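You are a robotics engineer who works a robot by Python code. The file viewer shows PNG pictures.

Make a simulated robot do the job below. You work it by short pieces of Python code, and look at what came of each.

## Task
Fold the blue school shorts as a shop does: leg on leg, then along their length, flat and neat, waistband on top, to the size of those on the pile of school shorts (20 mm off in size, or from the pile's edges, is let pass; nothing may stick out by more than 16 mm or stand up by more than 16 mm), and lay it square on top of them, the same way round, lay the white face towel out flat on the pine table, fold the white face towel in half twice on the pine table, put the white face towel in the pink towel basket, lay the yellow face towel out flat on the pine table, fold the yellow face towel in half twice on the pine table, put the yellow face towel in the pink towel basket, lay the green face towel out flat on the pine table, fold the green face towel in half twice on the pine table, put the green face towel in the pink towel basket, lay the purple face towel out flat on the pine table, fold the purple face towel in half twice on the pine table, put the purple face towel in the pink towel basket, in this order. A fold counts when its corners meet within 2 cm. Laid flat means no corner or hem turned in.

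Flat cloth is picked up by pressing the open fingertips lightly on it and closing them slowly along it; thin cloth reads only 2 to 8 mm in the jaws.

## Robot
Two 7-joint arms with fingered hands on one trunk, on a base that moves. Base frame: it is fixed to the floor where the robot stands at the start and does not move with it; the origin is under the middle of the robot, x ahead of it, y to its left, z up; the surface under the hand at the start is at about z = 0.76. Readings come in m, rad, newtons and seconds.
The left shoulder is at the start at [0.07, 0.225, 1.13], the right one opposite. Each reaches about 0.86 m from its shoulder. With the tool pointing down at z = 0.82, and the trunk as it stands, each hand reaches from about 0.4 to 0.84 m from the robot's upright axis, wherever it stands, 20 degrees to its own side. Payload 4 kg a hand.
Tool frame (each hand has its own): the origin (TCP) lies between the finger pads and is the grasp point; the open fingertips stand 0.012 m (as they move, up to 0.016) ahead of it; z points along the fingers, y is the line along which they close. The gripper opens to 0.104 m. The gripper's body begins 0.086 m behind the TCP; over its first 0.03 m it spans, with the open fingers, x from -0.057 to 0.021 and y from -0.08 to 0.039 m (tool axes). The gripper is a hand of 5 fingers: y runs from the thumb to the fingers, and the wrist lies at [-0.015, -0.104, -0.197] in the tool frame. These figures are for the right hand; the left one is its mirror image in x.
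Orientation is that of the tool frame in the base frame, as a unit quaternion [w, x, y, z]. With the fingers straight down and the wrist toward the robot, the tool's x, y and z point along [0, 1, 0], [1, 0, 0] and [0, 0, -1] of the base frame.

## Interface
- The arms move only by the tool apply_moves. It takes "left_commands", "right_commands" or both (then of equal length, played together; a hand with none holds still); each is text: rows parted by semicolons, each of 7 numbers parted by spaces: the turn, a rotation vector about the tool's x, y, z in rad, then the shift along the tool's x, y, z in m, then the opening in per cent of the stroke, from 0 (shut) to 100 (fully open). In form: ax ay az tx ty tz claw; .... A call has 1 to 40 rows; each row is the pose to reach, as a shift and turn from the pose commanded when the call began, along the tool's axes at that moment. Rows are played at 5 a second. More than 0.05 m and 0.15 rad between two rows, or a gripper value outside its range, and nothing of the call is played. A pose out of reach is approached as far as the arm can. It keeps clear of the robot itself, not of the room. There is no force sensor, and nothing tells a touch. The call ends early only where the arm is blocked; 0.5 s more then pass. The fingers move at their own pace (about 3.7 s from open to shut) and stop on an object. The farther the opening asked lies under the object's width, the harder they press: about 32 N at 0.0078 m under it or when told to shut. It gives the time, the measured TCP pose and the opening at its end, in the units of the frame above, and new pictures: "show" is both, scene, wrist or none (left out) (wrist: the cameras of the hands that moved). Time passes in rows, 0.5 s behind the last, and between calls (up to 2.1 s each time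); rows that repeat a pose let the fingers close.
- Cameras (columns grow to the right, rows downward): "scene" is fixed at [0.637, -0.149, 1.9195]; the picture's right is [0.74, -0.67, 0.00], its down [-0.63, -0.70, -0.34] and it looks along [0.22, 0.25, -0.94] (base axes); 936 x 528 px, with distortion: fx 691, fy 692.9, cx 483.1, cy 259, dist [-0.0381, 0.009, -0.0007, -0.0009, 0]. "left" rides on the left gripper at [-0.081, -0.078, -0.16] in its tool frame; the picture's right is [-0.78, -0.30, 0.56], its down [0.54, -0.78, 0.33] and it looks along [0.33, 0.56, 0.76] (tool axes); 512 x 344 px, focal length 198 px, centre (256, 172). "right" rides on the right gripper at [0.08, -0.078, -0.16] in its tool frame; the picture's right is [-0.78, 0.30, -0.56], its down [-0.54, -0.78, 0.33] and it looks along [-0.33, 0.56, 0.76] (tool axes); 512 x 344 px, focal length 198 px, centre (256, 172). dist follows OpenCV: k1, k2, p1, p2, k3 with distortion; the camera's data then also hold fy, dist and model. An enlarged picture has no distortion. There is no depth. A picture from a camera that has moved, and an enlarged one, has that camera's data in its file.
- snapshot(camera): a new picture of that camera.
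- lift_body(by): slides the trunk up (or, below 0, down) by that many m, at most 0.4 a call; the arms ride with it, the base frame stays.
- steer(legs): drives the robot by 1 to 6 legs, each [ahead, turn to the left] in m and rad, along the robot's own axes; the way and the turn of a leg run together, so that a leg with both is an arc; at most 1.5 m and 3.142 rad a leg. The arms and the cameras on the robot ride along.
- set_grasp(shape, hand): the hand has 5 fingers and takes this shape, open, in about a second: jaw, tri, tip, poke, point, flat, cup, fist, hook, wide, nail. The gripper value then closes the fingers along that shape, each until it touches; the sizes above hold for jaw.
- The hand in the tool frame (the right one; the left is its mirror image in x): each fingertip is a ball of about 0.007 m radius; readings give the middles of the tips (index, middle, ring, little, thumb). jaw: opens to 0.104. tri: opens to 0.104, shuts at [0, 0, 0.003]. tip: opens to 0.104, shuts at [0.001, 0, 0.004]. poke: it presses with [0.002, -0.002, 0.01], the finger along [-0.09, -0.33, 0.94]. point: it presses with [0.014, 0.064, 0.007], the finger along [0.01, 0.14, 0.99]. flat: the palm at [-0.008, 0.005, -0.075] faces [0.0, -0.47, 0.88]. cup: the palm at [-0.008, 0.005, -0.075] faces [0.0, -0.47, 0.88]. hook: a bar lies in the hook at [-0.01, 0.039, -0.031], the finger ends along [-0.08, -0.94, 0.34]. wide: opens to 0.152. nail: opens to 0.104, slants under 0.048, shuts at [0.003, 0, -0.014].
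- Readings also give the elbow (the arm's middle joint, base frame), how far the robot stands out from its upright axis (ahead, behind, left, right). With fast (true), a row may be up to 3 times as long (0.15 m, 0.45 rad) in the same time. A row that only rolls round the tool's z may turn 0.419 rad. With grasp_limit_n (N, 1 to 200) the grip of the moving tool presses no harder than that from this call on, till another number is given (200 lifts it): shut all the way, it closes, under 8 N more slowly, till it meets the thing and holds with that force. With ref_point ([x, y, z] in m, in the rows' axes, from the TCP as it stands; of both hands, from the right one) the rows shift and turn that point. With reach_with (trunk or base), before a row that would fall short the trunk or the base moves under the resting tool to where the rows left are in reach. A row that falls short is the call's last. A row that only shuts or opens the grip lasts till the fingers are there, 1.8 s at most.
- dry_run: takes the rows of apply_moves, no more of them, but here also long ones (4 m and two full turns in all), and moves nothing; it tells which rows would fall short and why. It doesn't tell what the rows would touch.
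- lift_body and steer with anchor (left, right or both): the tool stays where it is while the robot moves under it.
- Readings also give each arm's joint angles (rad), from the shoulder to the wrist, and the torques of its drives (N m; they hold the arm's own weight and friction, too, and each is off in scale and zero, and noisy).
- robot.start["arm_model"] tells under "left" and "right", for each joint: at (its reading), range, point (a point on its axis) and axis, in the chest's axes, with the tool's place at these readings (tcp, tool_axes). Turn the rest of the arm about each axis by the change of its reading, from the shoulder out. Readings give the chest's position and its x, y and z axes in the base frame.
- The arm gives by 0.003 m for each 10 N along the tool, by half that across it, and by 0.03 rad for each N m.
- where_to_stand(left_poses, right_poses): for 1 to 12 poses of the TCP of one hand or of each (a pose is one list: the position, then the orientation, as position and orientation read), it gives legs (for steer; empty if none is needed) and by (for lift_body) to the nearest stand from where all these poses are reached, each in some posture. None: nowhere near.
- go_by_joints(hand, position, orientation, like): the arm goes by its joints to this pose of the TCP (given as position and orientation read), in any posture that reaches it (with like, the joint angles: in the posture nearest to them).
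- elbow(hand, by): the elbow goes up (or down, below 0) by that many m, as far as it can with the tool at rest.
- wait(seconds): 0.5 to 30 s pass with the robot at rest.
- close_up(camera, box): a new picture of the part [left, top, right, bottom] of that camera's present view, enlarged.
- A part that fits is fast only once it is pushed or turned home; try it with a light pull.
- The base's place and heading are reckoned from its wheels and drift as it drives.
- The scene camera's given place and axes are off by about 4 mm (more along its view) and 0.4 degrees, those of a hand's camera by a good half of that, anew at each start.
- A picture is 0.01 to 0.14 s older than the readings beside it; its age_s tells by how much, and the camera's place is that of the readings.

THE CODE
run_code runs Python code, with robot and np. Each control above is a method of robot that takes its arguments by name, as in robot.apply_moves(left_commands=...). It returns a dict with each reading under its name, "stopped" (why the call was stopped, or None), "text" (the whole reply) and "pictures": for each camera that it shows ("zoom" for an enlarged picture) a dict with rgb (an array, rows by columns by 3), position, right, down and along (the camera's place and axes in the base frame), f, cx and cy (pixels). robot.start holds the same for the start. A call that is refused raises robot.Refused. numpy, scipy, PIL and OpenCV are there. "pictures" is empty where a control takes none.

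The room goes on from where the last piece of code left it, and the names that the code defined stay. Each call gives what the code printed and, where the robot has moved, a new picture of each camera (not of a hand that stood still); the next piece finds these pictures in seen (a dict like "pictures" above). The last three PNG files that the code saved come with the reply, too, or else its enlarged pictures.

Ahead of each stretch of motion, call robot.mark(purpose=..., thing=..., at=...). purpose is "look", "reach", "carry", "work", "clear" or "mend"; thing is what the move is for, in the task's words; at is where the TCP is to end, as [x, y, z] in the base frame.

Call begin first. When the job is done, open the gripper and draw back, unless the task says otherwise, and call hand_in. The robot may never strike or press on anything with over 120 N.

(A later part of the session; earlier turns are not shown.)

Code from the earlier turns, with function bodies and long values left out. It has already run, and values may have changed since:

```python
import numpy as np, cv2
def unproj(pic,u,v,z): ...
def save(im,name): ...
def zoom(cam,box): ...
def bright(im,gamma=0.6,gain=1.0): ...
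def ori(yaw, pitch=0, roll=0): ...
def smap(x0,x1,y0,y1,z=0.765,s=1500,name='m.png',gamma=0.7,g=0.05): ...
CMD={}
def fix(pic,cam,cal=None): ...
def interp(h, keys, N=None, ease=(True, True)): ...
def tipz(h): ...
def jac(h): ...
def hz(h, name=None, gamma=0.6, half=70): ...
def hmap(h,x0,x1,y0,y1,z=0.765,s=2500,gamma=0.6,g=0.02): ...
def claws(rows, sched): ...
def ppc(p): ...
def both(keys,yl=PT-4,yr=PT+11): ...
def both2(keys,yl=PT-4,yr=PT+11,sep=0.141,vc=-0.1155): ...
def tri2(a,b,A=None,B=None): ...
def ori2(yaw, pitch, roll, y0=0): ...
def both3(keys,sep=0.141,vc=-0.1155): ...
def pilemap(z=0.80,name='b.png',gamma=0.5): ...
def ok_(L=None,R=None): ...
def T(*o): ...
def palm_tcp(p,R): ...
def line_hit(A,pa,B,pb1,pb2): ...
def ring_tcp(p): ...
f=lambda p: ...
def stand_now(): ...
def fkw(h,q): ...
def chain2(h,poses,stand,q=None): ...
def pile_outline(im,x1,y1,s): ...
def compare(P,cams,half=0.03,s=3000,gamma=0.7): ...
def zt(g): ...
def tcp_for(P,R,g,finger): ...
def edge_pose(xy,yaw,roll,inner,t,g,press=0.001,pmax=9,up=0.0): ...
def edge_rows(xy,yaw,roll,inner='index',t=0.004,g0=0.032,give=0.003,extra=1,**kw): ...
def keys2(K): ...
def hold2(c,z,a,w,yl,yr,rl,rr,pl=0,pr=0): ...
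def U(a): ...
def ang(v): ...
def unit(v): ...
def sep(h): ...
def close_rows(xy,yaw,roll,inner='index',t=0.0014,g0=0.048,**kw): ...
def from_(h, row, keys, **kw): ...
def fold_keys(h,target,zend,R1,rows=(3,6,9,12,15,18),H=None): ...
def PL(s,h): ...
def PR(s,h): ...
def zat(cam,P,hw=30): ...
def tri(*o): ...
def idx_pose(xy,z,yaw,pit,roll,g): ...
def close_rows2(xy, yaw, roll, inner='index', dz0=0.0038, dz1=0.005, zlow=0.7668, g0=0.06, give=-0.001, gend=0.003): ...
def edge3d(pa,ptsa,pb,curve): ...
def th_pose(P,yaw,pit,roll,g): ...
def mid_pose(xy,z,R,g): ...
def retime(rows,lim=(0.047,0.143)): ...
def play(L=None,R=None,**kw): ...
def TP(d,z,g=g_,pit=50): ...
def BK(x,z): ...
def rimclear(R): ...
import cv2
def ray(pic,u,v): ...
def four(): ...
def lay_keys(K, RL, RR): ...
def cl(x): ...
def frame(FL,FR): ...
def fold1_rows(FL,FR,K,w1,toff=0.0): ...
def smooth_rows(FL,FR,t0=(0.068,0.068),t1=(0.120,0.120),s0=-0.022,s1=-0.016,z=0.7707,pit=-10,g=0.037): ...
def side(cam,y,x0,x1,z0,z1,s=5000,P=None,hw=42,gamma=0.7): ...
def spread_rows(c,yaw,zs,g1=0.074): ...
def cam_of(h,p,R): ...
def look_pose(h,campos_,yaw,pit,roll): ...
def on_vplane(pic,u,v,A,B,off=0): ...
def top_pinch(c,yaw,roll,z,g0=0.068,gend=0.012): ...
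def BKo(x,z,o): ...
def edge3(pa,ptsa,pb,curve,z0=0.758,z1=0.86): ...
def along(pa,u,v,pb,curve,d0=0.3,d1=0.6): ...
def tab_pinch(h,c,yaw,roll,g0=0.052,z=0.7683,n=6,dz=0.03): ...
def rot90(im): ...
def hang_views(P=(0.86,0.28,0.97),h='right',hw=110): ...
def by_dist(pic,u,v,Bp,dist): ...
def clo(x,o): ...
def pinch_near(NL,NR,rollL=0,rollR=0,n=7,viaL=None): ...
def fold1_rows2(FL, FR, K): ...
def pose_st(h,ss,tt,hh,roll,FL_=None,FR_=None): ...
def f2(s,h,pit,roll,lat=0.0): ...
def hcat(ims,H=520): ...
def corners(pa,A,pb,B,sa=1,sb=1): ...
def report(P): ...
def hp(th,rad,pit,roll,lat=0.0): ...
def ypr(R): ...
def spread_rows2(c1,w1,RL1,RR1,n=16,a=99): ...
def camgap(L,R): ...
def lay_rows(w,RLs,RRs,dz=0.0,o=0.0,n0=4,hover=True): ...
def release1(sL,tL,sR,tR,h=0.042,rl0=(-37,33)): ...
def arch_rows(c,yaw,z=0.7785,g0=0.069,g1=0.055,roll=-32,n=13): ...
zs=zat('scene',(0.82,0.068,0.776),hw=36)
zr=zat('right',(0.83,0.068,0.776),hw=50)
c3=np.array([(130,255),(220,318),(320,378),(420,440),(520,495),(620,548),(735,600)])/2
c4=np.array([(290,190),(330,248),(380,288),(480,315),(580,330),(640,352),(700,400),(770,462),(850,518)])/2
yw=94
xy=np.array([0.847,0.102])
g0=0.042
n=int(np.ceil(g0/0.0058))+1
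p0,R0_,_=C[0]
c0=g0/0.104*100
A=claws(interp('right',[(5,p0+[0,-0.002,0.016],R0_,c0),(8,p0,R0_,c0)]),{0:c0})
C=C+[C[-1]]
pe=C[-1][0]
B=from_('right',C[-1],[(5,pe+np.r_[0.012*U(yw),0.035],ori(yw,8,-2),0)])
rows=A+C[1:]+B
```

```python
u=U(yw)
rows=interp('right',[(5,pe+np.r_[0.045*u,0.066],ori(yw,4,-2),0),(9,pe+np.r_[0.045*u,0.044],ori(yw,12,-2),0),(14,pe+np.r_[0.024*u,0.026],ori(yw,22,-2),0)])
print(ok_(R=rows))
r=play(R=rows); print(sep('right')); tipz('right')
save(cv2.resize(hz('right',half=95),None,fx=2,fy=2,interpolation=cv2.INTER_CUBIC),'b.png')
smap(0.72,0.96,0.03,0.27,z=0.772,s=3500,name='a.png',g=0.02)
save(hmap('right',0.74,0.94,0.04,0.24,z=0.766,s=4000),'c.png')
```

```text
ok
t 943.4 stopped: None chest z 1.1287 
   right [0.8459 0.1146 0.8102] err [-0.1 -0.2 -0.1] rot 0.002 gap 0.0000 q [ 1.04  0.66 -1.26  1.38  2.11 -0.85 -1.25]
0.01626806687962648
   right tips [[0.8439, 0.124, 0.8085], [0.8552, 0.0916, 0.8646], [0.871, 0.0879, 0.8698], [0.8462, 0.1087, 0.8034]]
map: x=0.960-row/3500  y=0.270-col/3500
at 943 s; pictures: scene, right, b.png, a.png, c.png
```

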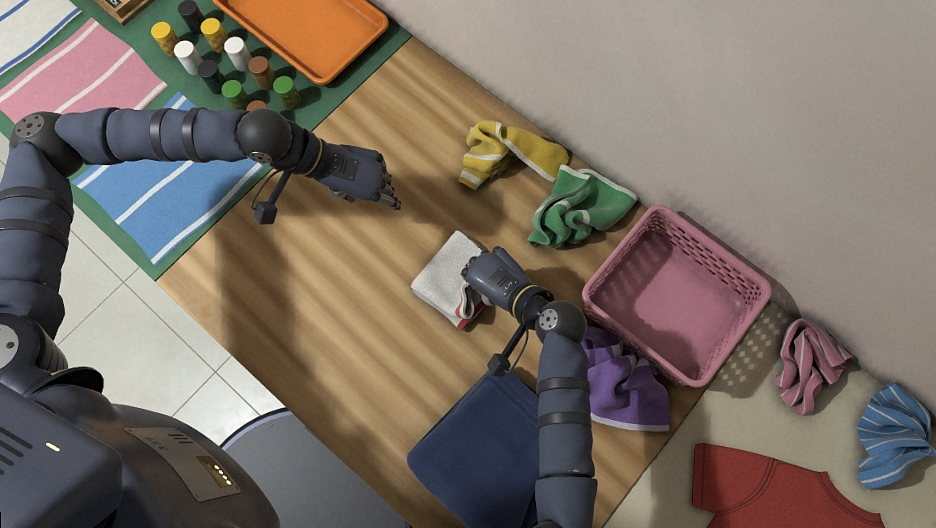

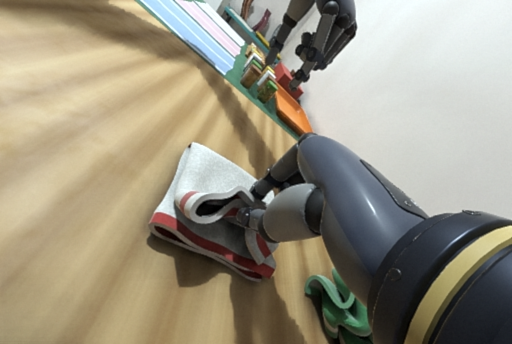

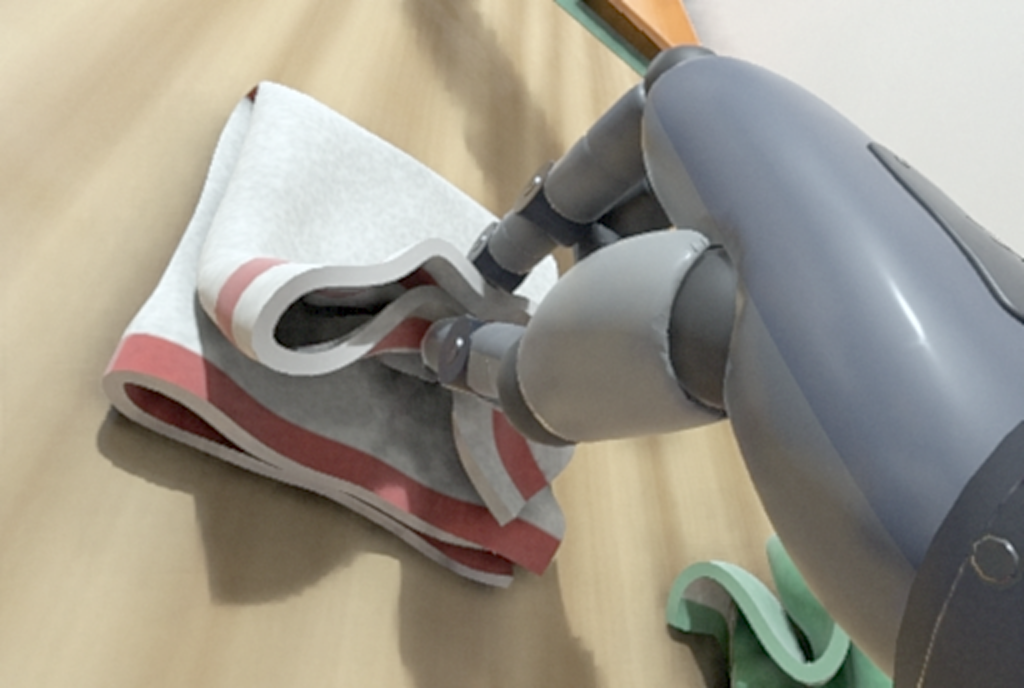

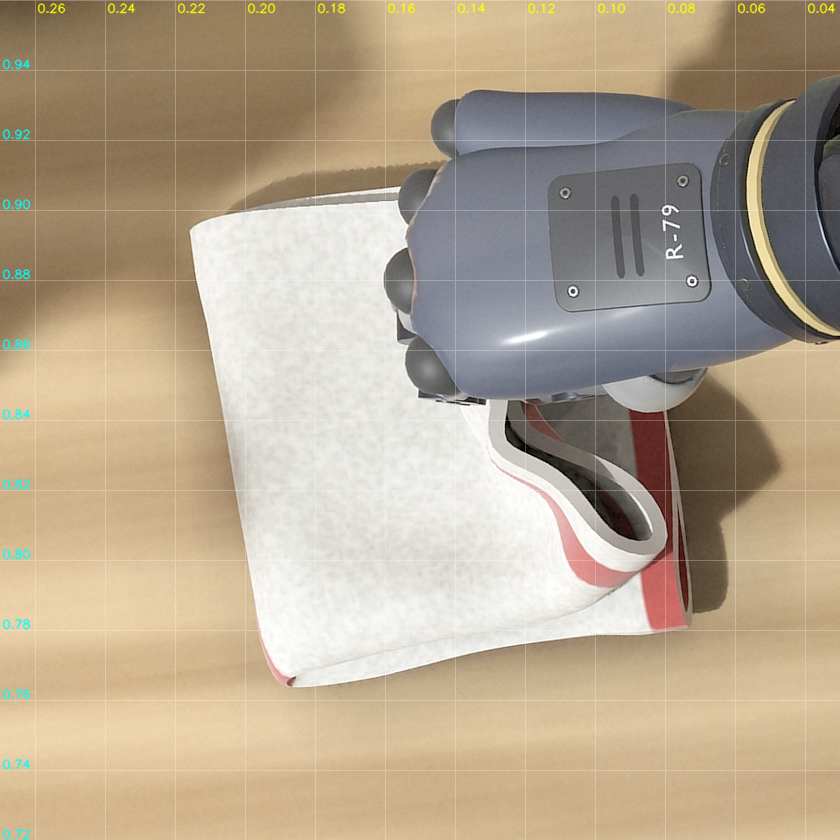

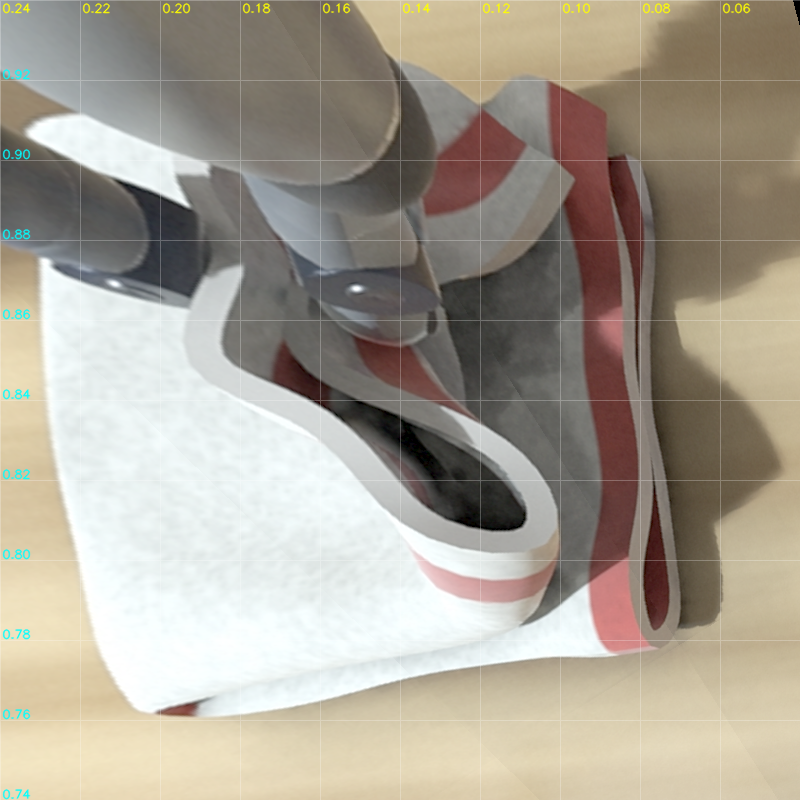

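```python
p,R_,_=CMD['right']
rows=claws(interp('right',[(4,p+[-0.006,0.002,0.008],ori(yw,20,-2),0),(10,p+[-0.006,-0.002,0.012],ori(yw,20,-2),75),(15,p+[-0.004,-0.025,0.026],ori(yw,18,-2),75),(21,(0.848,0.04,0.87),ori(94,14,-2),75)]),{0:0,4:75})
print(ok_(R=rows))
r=play(R=rows)
zr=zat('right',(0.85,0.085,0.775),hw=65)
save(cv2.resize(bright(zr['rgb'],0.7),None,fx=2,fy=2,interpolation=cv2.INTER_CUBIC),'b.png')
smap(0.72,0.96,0.03,0.27,z=0.775,s=3500,name='a.png',g=0.02)
save(hmap('left',0.73,0.93,0.04,0.24,z=0.778,s=4000),'c.png')
```

```text
ok
t 948.7 stopped: None chest z 1.1296 
   right [0.8473 0.0403 0.8703] err [-0.7  0.3  0.3] rot 0.004 gap 0.0794 q [ 1.19  0.84 -1.28  1.51  2.06 -0.99 -1.1 ]
map: x=0.960-row/3500  y=0.270-col/3500
at 949 s; pictures: scene, right, b.png, a.png, c.png
```

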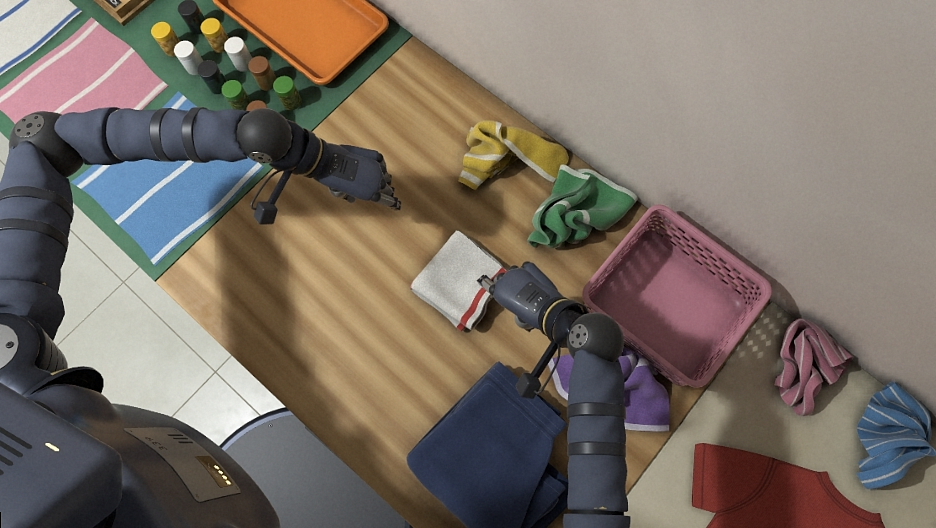

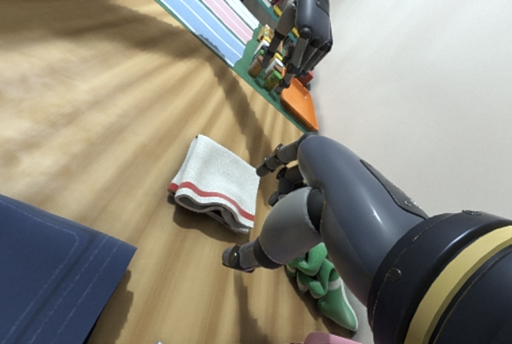

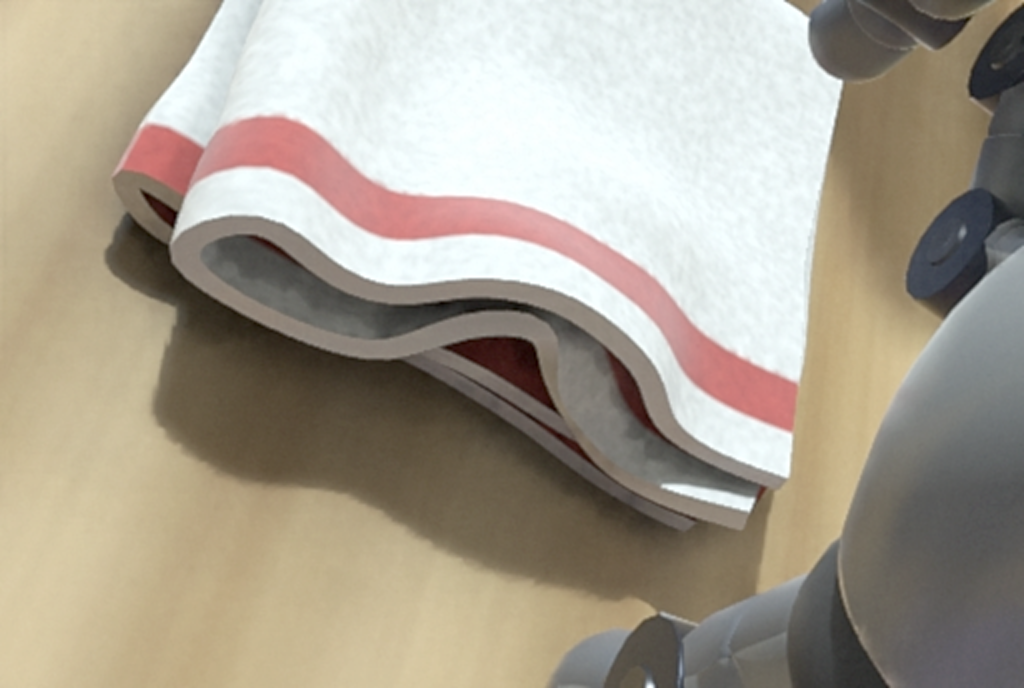

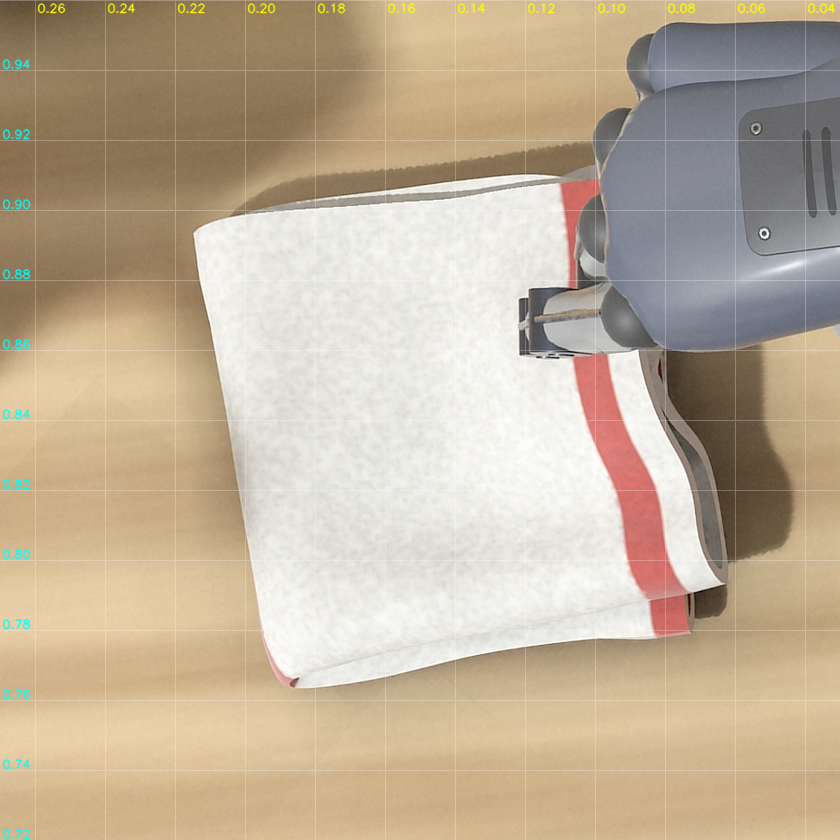

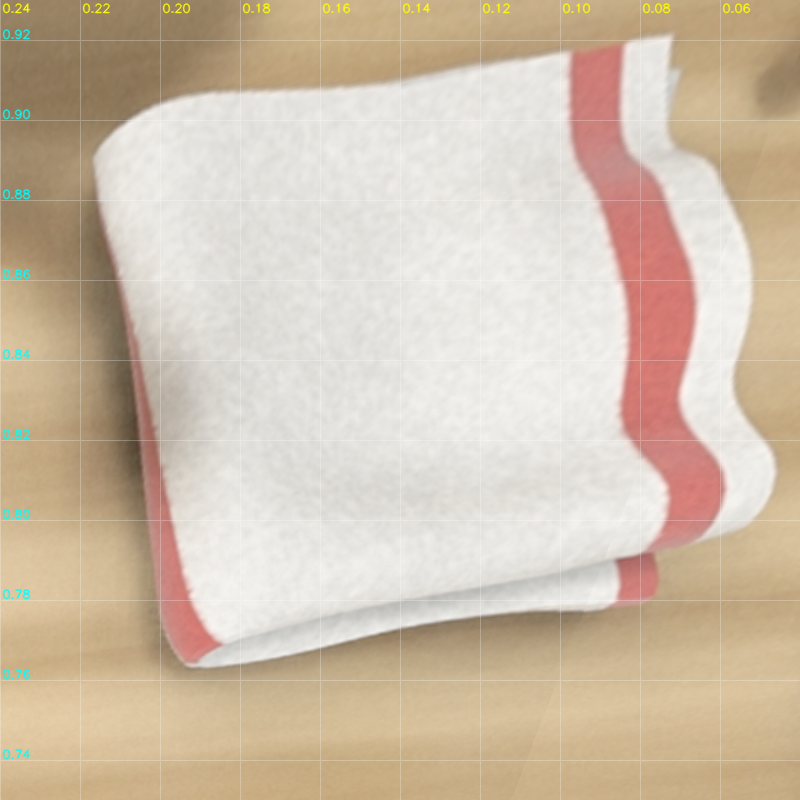

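```python
yw=95; Ee=np.array([0.850,0.081]); xy=Ee+0.068*U(yw)
C=close_rows2(xy,yw,-2,inner='index',dz0=0.0118,dz1=0.0102,zlow=0.7668,g0=0.071,gend=0.008)
p0,R0_,_=C[0]; c0=0.071/0.104*100
A=claws(interp('right',[(5,p0+[0,-0.004,0.026],R0_,c0),(9,p0,R0_,c0)]),{0:c0})
C=C+[C[-1]]; pe,Re,_=C[-1]; print(p0,pe,np.degrees(np.arcsin(Re[2,1])))
B=from_('right',C[-1],[(5,pe+np.r_[0.006*U(yw),0.032],ori(yw,20,-2),0)])
rows=A+C[1:]+B
print(ok_(R=rows))
robot.mark(purpose='reach',thing='white face towel',at=[float(v) for v in pe])
r=play(R=rows,grasp_limit_n=18); print(sep('right')); tipz('right')
save(cv2.resize(hz('right',half=95),None,fx=2,fy=2,interpolation=cv2.INTER_CUBIC),'b.png')
zl=zat('left',(0.84,0.15,0.795),hw=60); save(cv2.resize(bright(zl['rgb'],0.7),None,fx=2,fy=2,interpolation=cv2.INTER_CUBIC),'c.png')
zs=zat('scene',(0.84,0.14,0.79),hw=78); save(bright(zs['rgb'],0.8),'a.png')
```

```text
[0.848  0.105  0.7753] [0.8452 0.1366 0.7766] 24.516692486298133
ok
t 955.1 stopped: None chest z 1.1301 
   right [0.8441 0.1427 0.8086] err [-0.6  0.2 -0. ] rot 0.002 gap 0.0015 q [ 1.08  0.59 -1.3   1.35  2.06 -0.84 -1.19]
0.02220337812135802
   right tips [[0.8429, 0.1498, 0.8065], [0.8534, 0.1218, 0.8627], [0.8689, 0.1181, 0.8686], [0.8463, 0.1286, 0.8006]]
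at 955 s; pictures: scene, right, b.png, c.png, a.png
```

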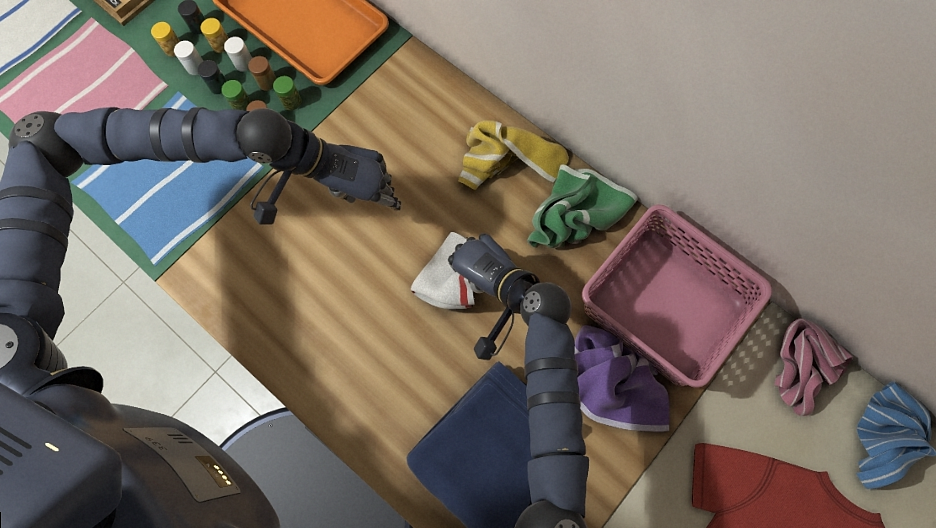

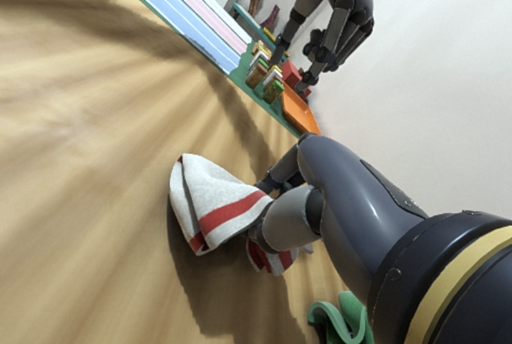

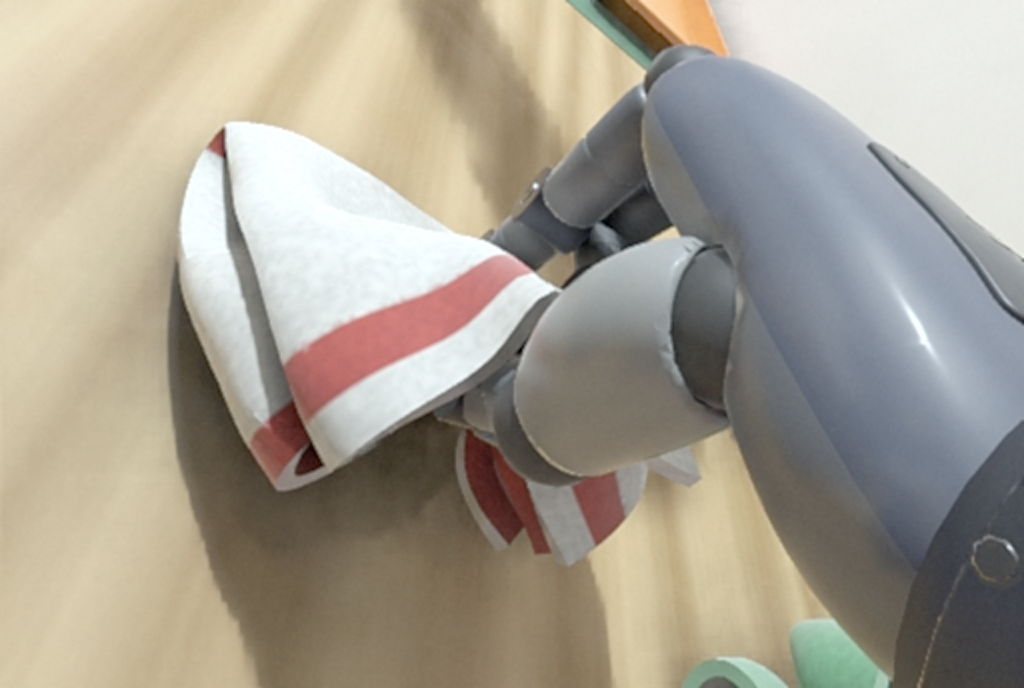

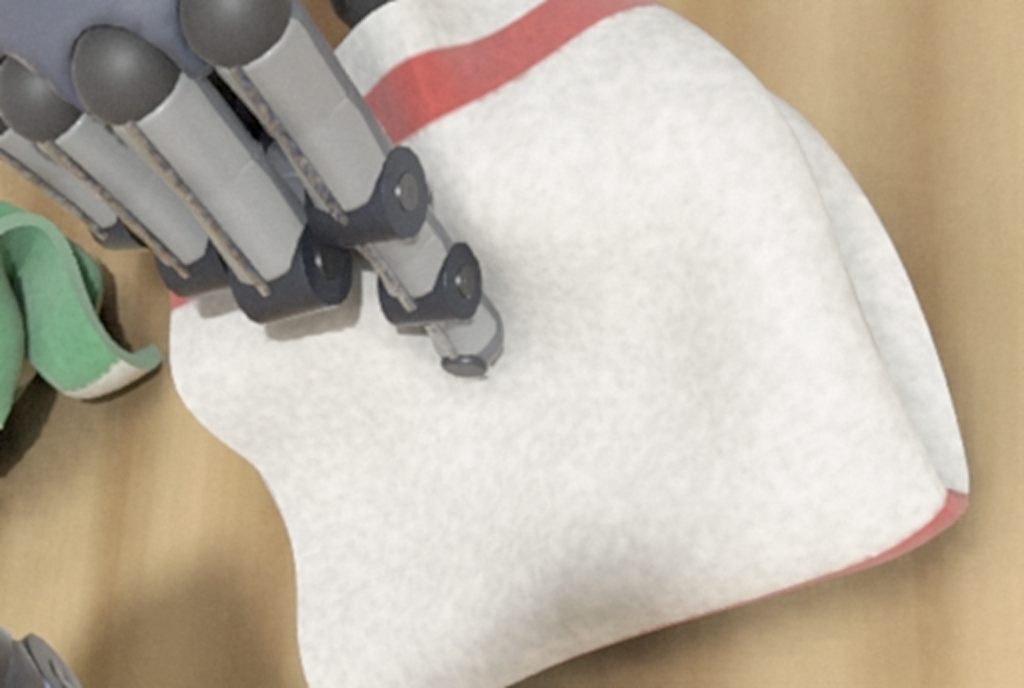

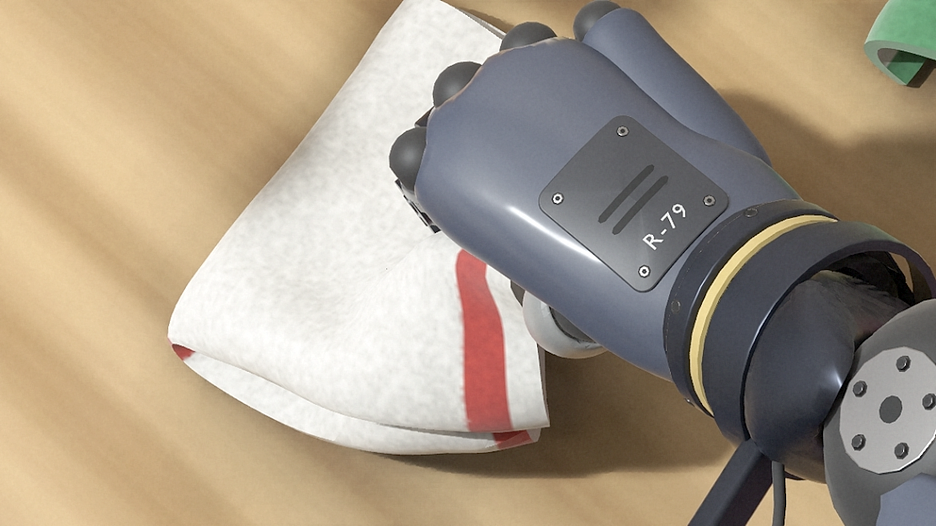

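```python
u=U(yw)
rows=interp('right',[(4,pe+np.r_[0.026*u,0.066],ori(yw,19,-2),0),(9,(0.86,0.15,0.925),ori(84,16,-2),0),(15,(0.96,0.05,0.98),ori(52,14,-1),0),(21,(1.065,-0.085,0.98),ori(18,18,0),0),(25,BK(1.10,0.945),ori(7,20,0),0),(30,BK(1.10,0.89),ori(7,20,0),0)])
print(ok_(R=rows),rimclear(rows[-8:]))
robot.mark(purpose='carry',thing='white face towel',at=[float(v) for v in BK(1.072,0.812)])
r=play(R=rows); print(sep('right'))
save(cv2.resize(hz('right',half=95),None,fx=2,fy=2,interpolation=cv2.INTER_CUBIC),'b.png')
zs=zat('scene',(1.09,-0.125,0.84),hw=100); save(bright(zs['rgb'],0.8),'a.png')
zl=zat('left',(1.10,-0.125,0.86),hw=45); save(cv2.resize(bright(zl['rgb'],0.7),None,fx=2,fy=2,interpolation=cv2.INTER_CUBIC),'c.png')
```

```text
ok [0.148 0.141 0.132 0.121 0.109 0.097 0.088 0.085]
t 961.5 stopped: None chest z 1.1307 
   right [ 1.0992 -0.124   0.8895] err [-0.8 -0.1 -0.5] rot 0.005 gap 0.0008 q [ 1.42  0.77 -1.6   1.12  0.86 -0.55  0.82]
0.020895214763193986
at 962 s; pictures: scene, right, b.png, a.png, c.png
```

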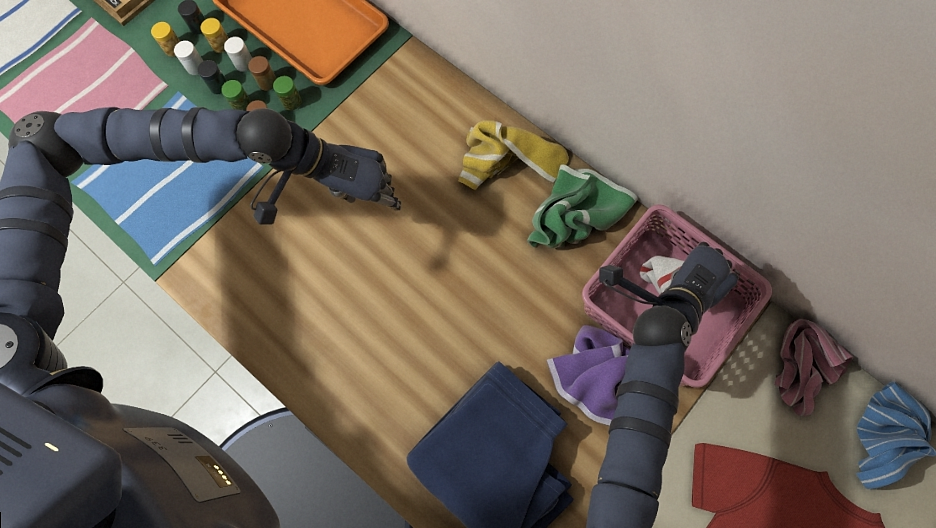

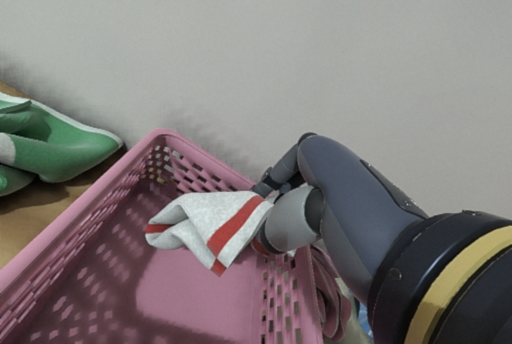

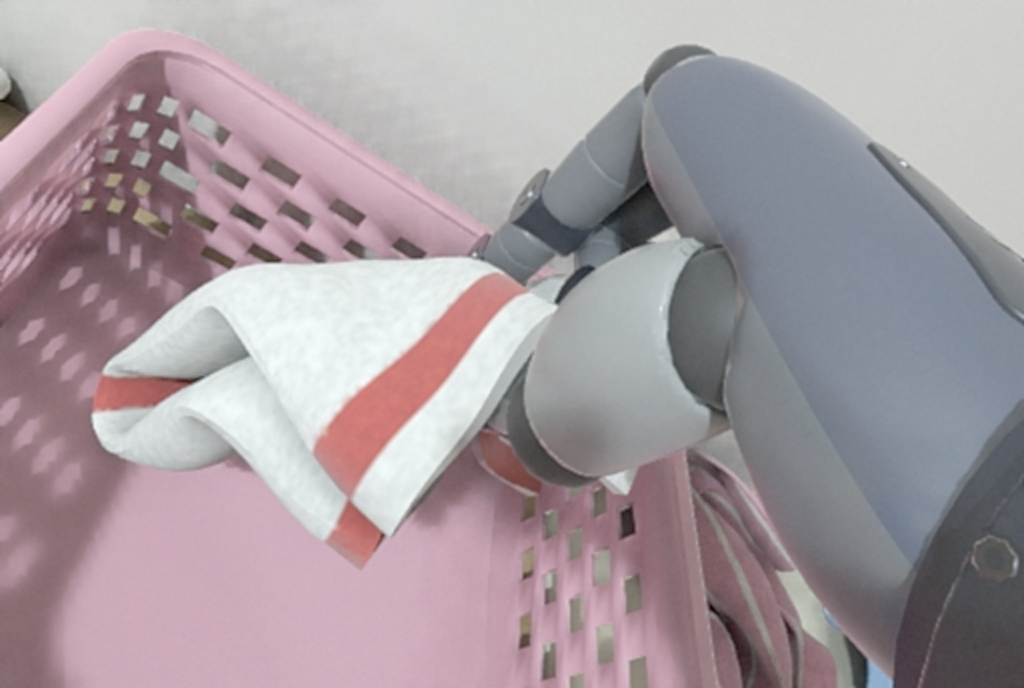

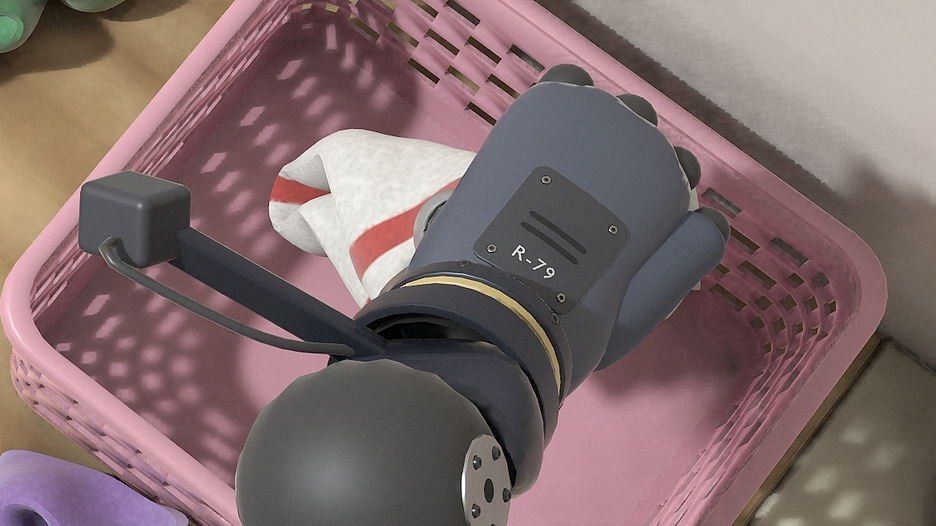

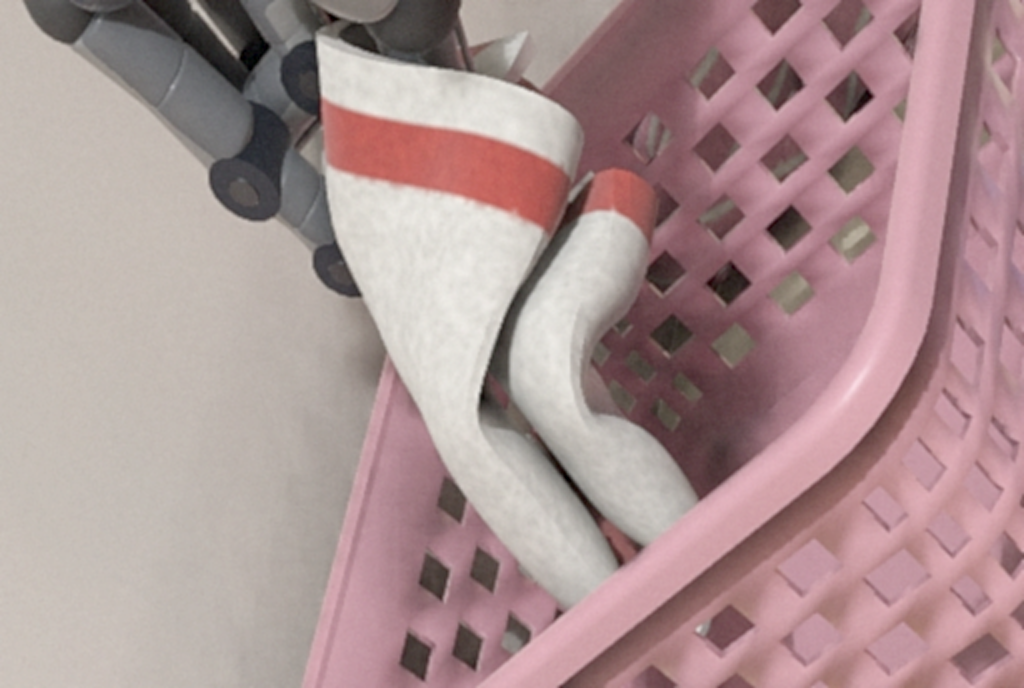

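```python
pr=fix(robot.snapshot(camera='right')['pictures']['right'],'right')
f=lambda u,v:(120.6+u/3.62,120+v/3.62)
print(tri((zs,271,195),(pr,*f(95,400))), tri((zs,322,152),(pr,*f(217,305))), tri((zs,300,208),(pr,*f(187,412))),tri((zs,350,247),(pr,*f(316,450))))
tipz('right')
```

```text
(array([ 1.067 , -0.0595,  0.8153]), np.float64(0.0002850361462926734)) (array([ 1.0669, -0.0666,  0.8758]), np.float64(0.001218470389749032)) (array([ 1.0501, -0.0751,  0.8642]), np.float64(0.0021187476086408745)) (array([ 1.0421, -0.0974,  0.8901]), np.float64(0.0019278363477394926))
   right tips [[1.1027, -0.1216, 0.8862], [1.0789, -0.1361, 0.9433], [1.0755, -0.1524, 0.9498], [1.0869, -0.1349, 0.8829]]
at 962 s; pictures: none, as the robot has not moved
```

```python
rows=interp('right',[(5,BK(1.130,0.868),ori(7,32,0),0),(9,BK(1.133,0.842),ori(7,34,0),0),(13,BK(1.105,0.834),ori(7,28,0),0),(17,BK(1.076,0.822),ori(7,18,0),0),(22,BK(1.058,0.809),ori(7,10,0),0)])
print(ok_(R=rows),rimclear(rows).min())
r=play(R=rows); print(sep('right'))
save(cv2.resize(hz('right',half=110),None,fx=2,fy=2,interpolation=cv2.INTER_CUBIC),'b.png')
zs=zat('scene',(1.07,-0.125,0.80),hw=90); save(bright(zs['rgb'],0.8),'a.png')
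```

```text
ok 0.012
t 966.3 stopped: None chest z 1.1297 
   right [ 1.0576 -0.1288  0.8088] err [-0.4  0.3 -0.2] rot 0.005 gap 0.0000 q [ 1.36  0.77 -1.69  1.13  0.97 -0.57  0.79]
0.019758036339677078
at 967 s; pictures: scene, right, b.png, a.png
```

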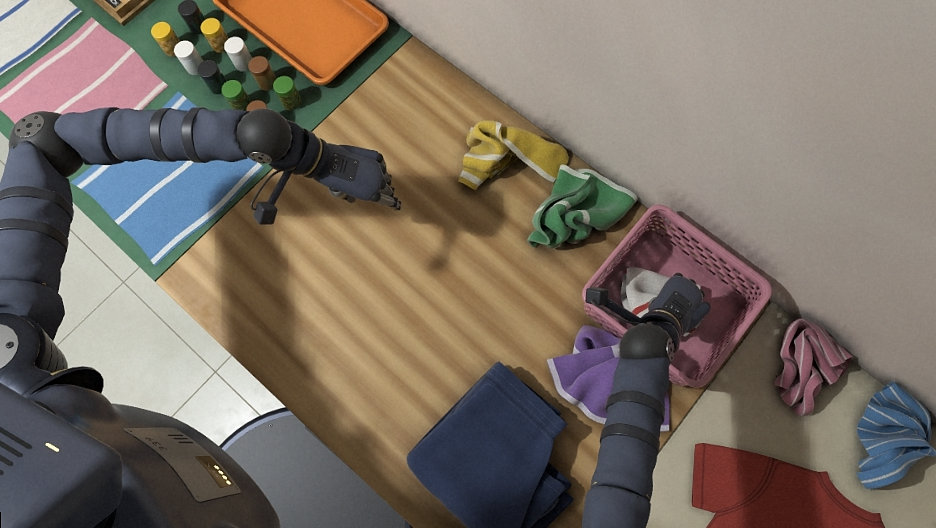

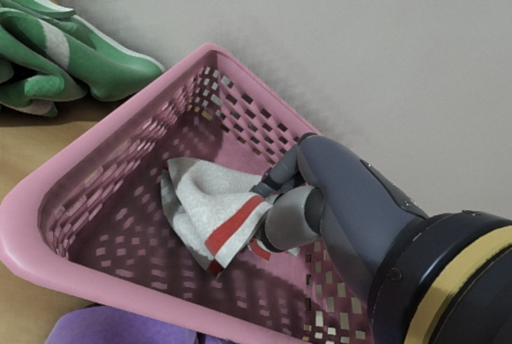

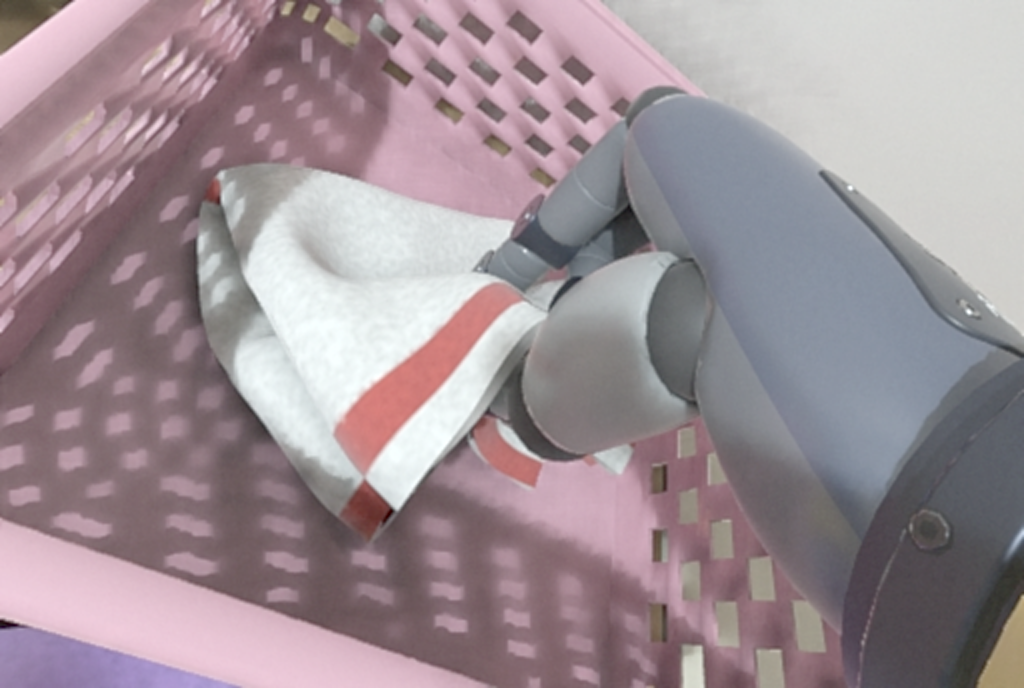

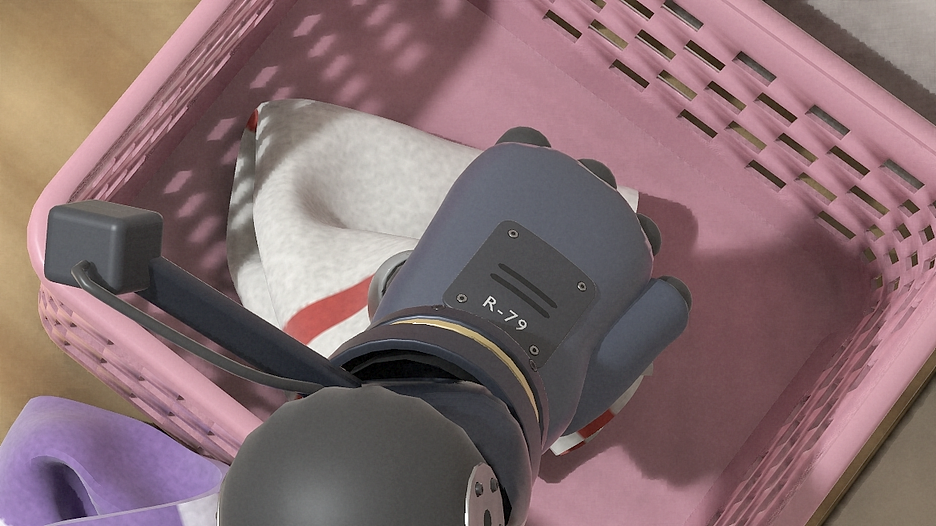

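```python
print(unproj(zs,258,105,0.774),unproj(zs,638,190,0.776),unproj(zs,400,122,0.774),unproj(zs,485,150,0.774))
pr=fix(robot.snapshot(camera='right')['pictures']['right'],'right')
f=lambda u,v:(262-163.7+u/3.127,105+v/3.127)
print(tri((zs,258,105),(pr,*f(218,175))))
smap(0.95,1.19,-0.25,-0.01,z=0.775,s=3500,name='a.png',g=0.02)
zr=zoom('right',[225,215,320,279]); save(cv2.resize(bright(zr['rgb'],0.7),None,fx=2,fy=2,interpolation=cv2.INTER_CUBIC),'b.png')
```

```text
[ 1.068  -0.0378  0.774 ] [ 1.1402 -0.1444  0.776 ] [ 1.0993 -0.0743  0.774 ] [ 1.1134 -0.1003  0.774 ]
(array([ 1.069 , -0.0382,  0.7715]), np.float64(0.0006150590844766612))
map: x=1.190-row/3500  y=-0.010-col/3500
at 967 s; pictures: a.png, b.png
```

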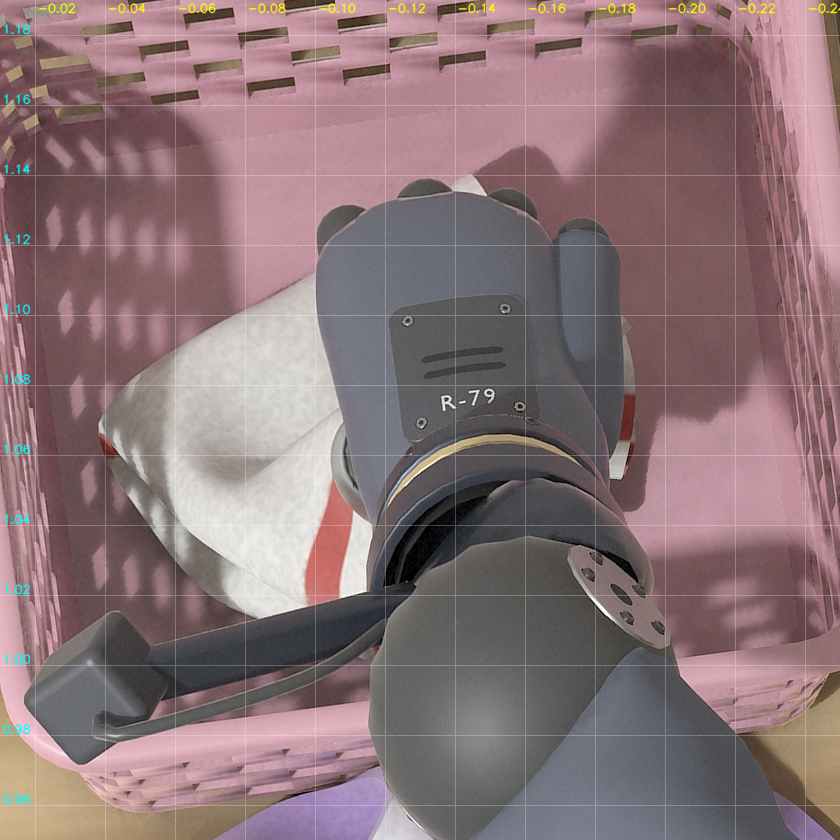

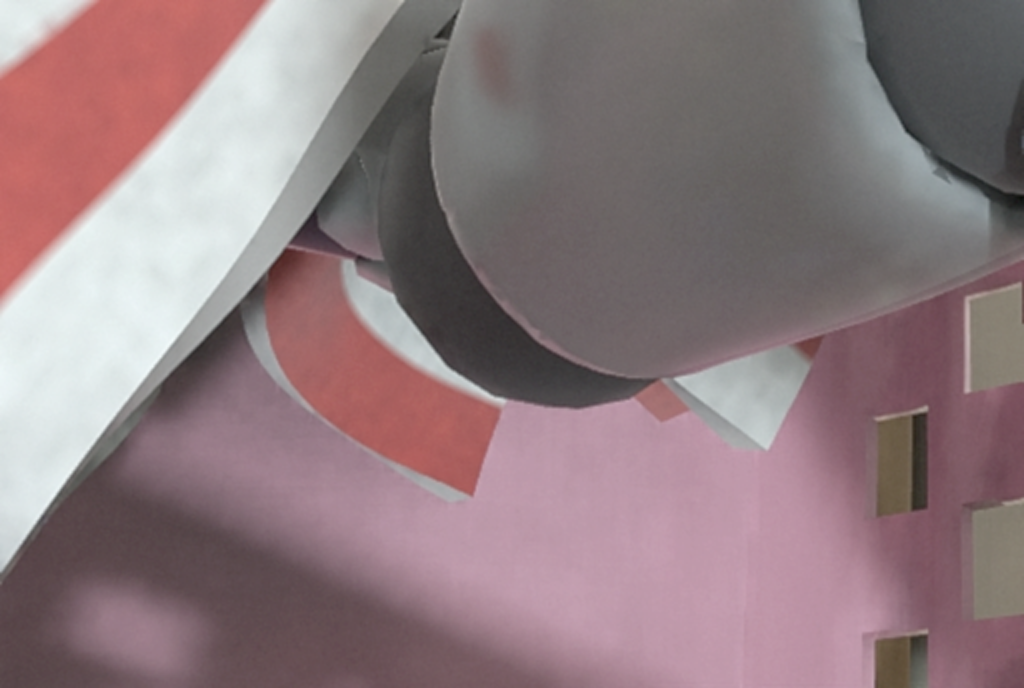

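```python
rows=interp('right',[(4,(1.060,-0.116,0.815),ori(4,10,0),0),(9,(1.056,-0.100,0.812),ori(2,9,0),0)])
print(ok_(R=rows),rimclear(rows).min())
r=play(R=rows); print(sep('right'))
save(cv2.resize(hz('right',half=110),None,fx=2,fy=2,interpolation=cv2.INTER_CUBIC),'b.png')
smap(0.95,1.19,-0.25,-0.01,z=0.775,s=3500,name='a.png',g=0.02)
save(hmap('right',0.96,1.18,-0.22,0.0,z=0.772,s=3600),'c.png')
```

```text
ok 0.013
t 968.6 stopped: None chest z 1.1297 
   right [ 1.0555 -0.1002  0.812 ] err [-0.5 -0.2  0. ] rot 0.004 gap 0.0000 q [ 1.36  0.71 -1.66  1.16  0.85 -0.7   0.98]
0.021675100922487072
map: x=1.190-row/3500  y=-0.010-col/3500
at 969 s; pictures: scene, right, b.png, a.png, c.png
```

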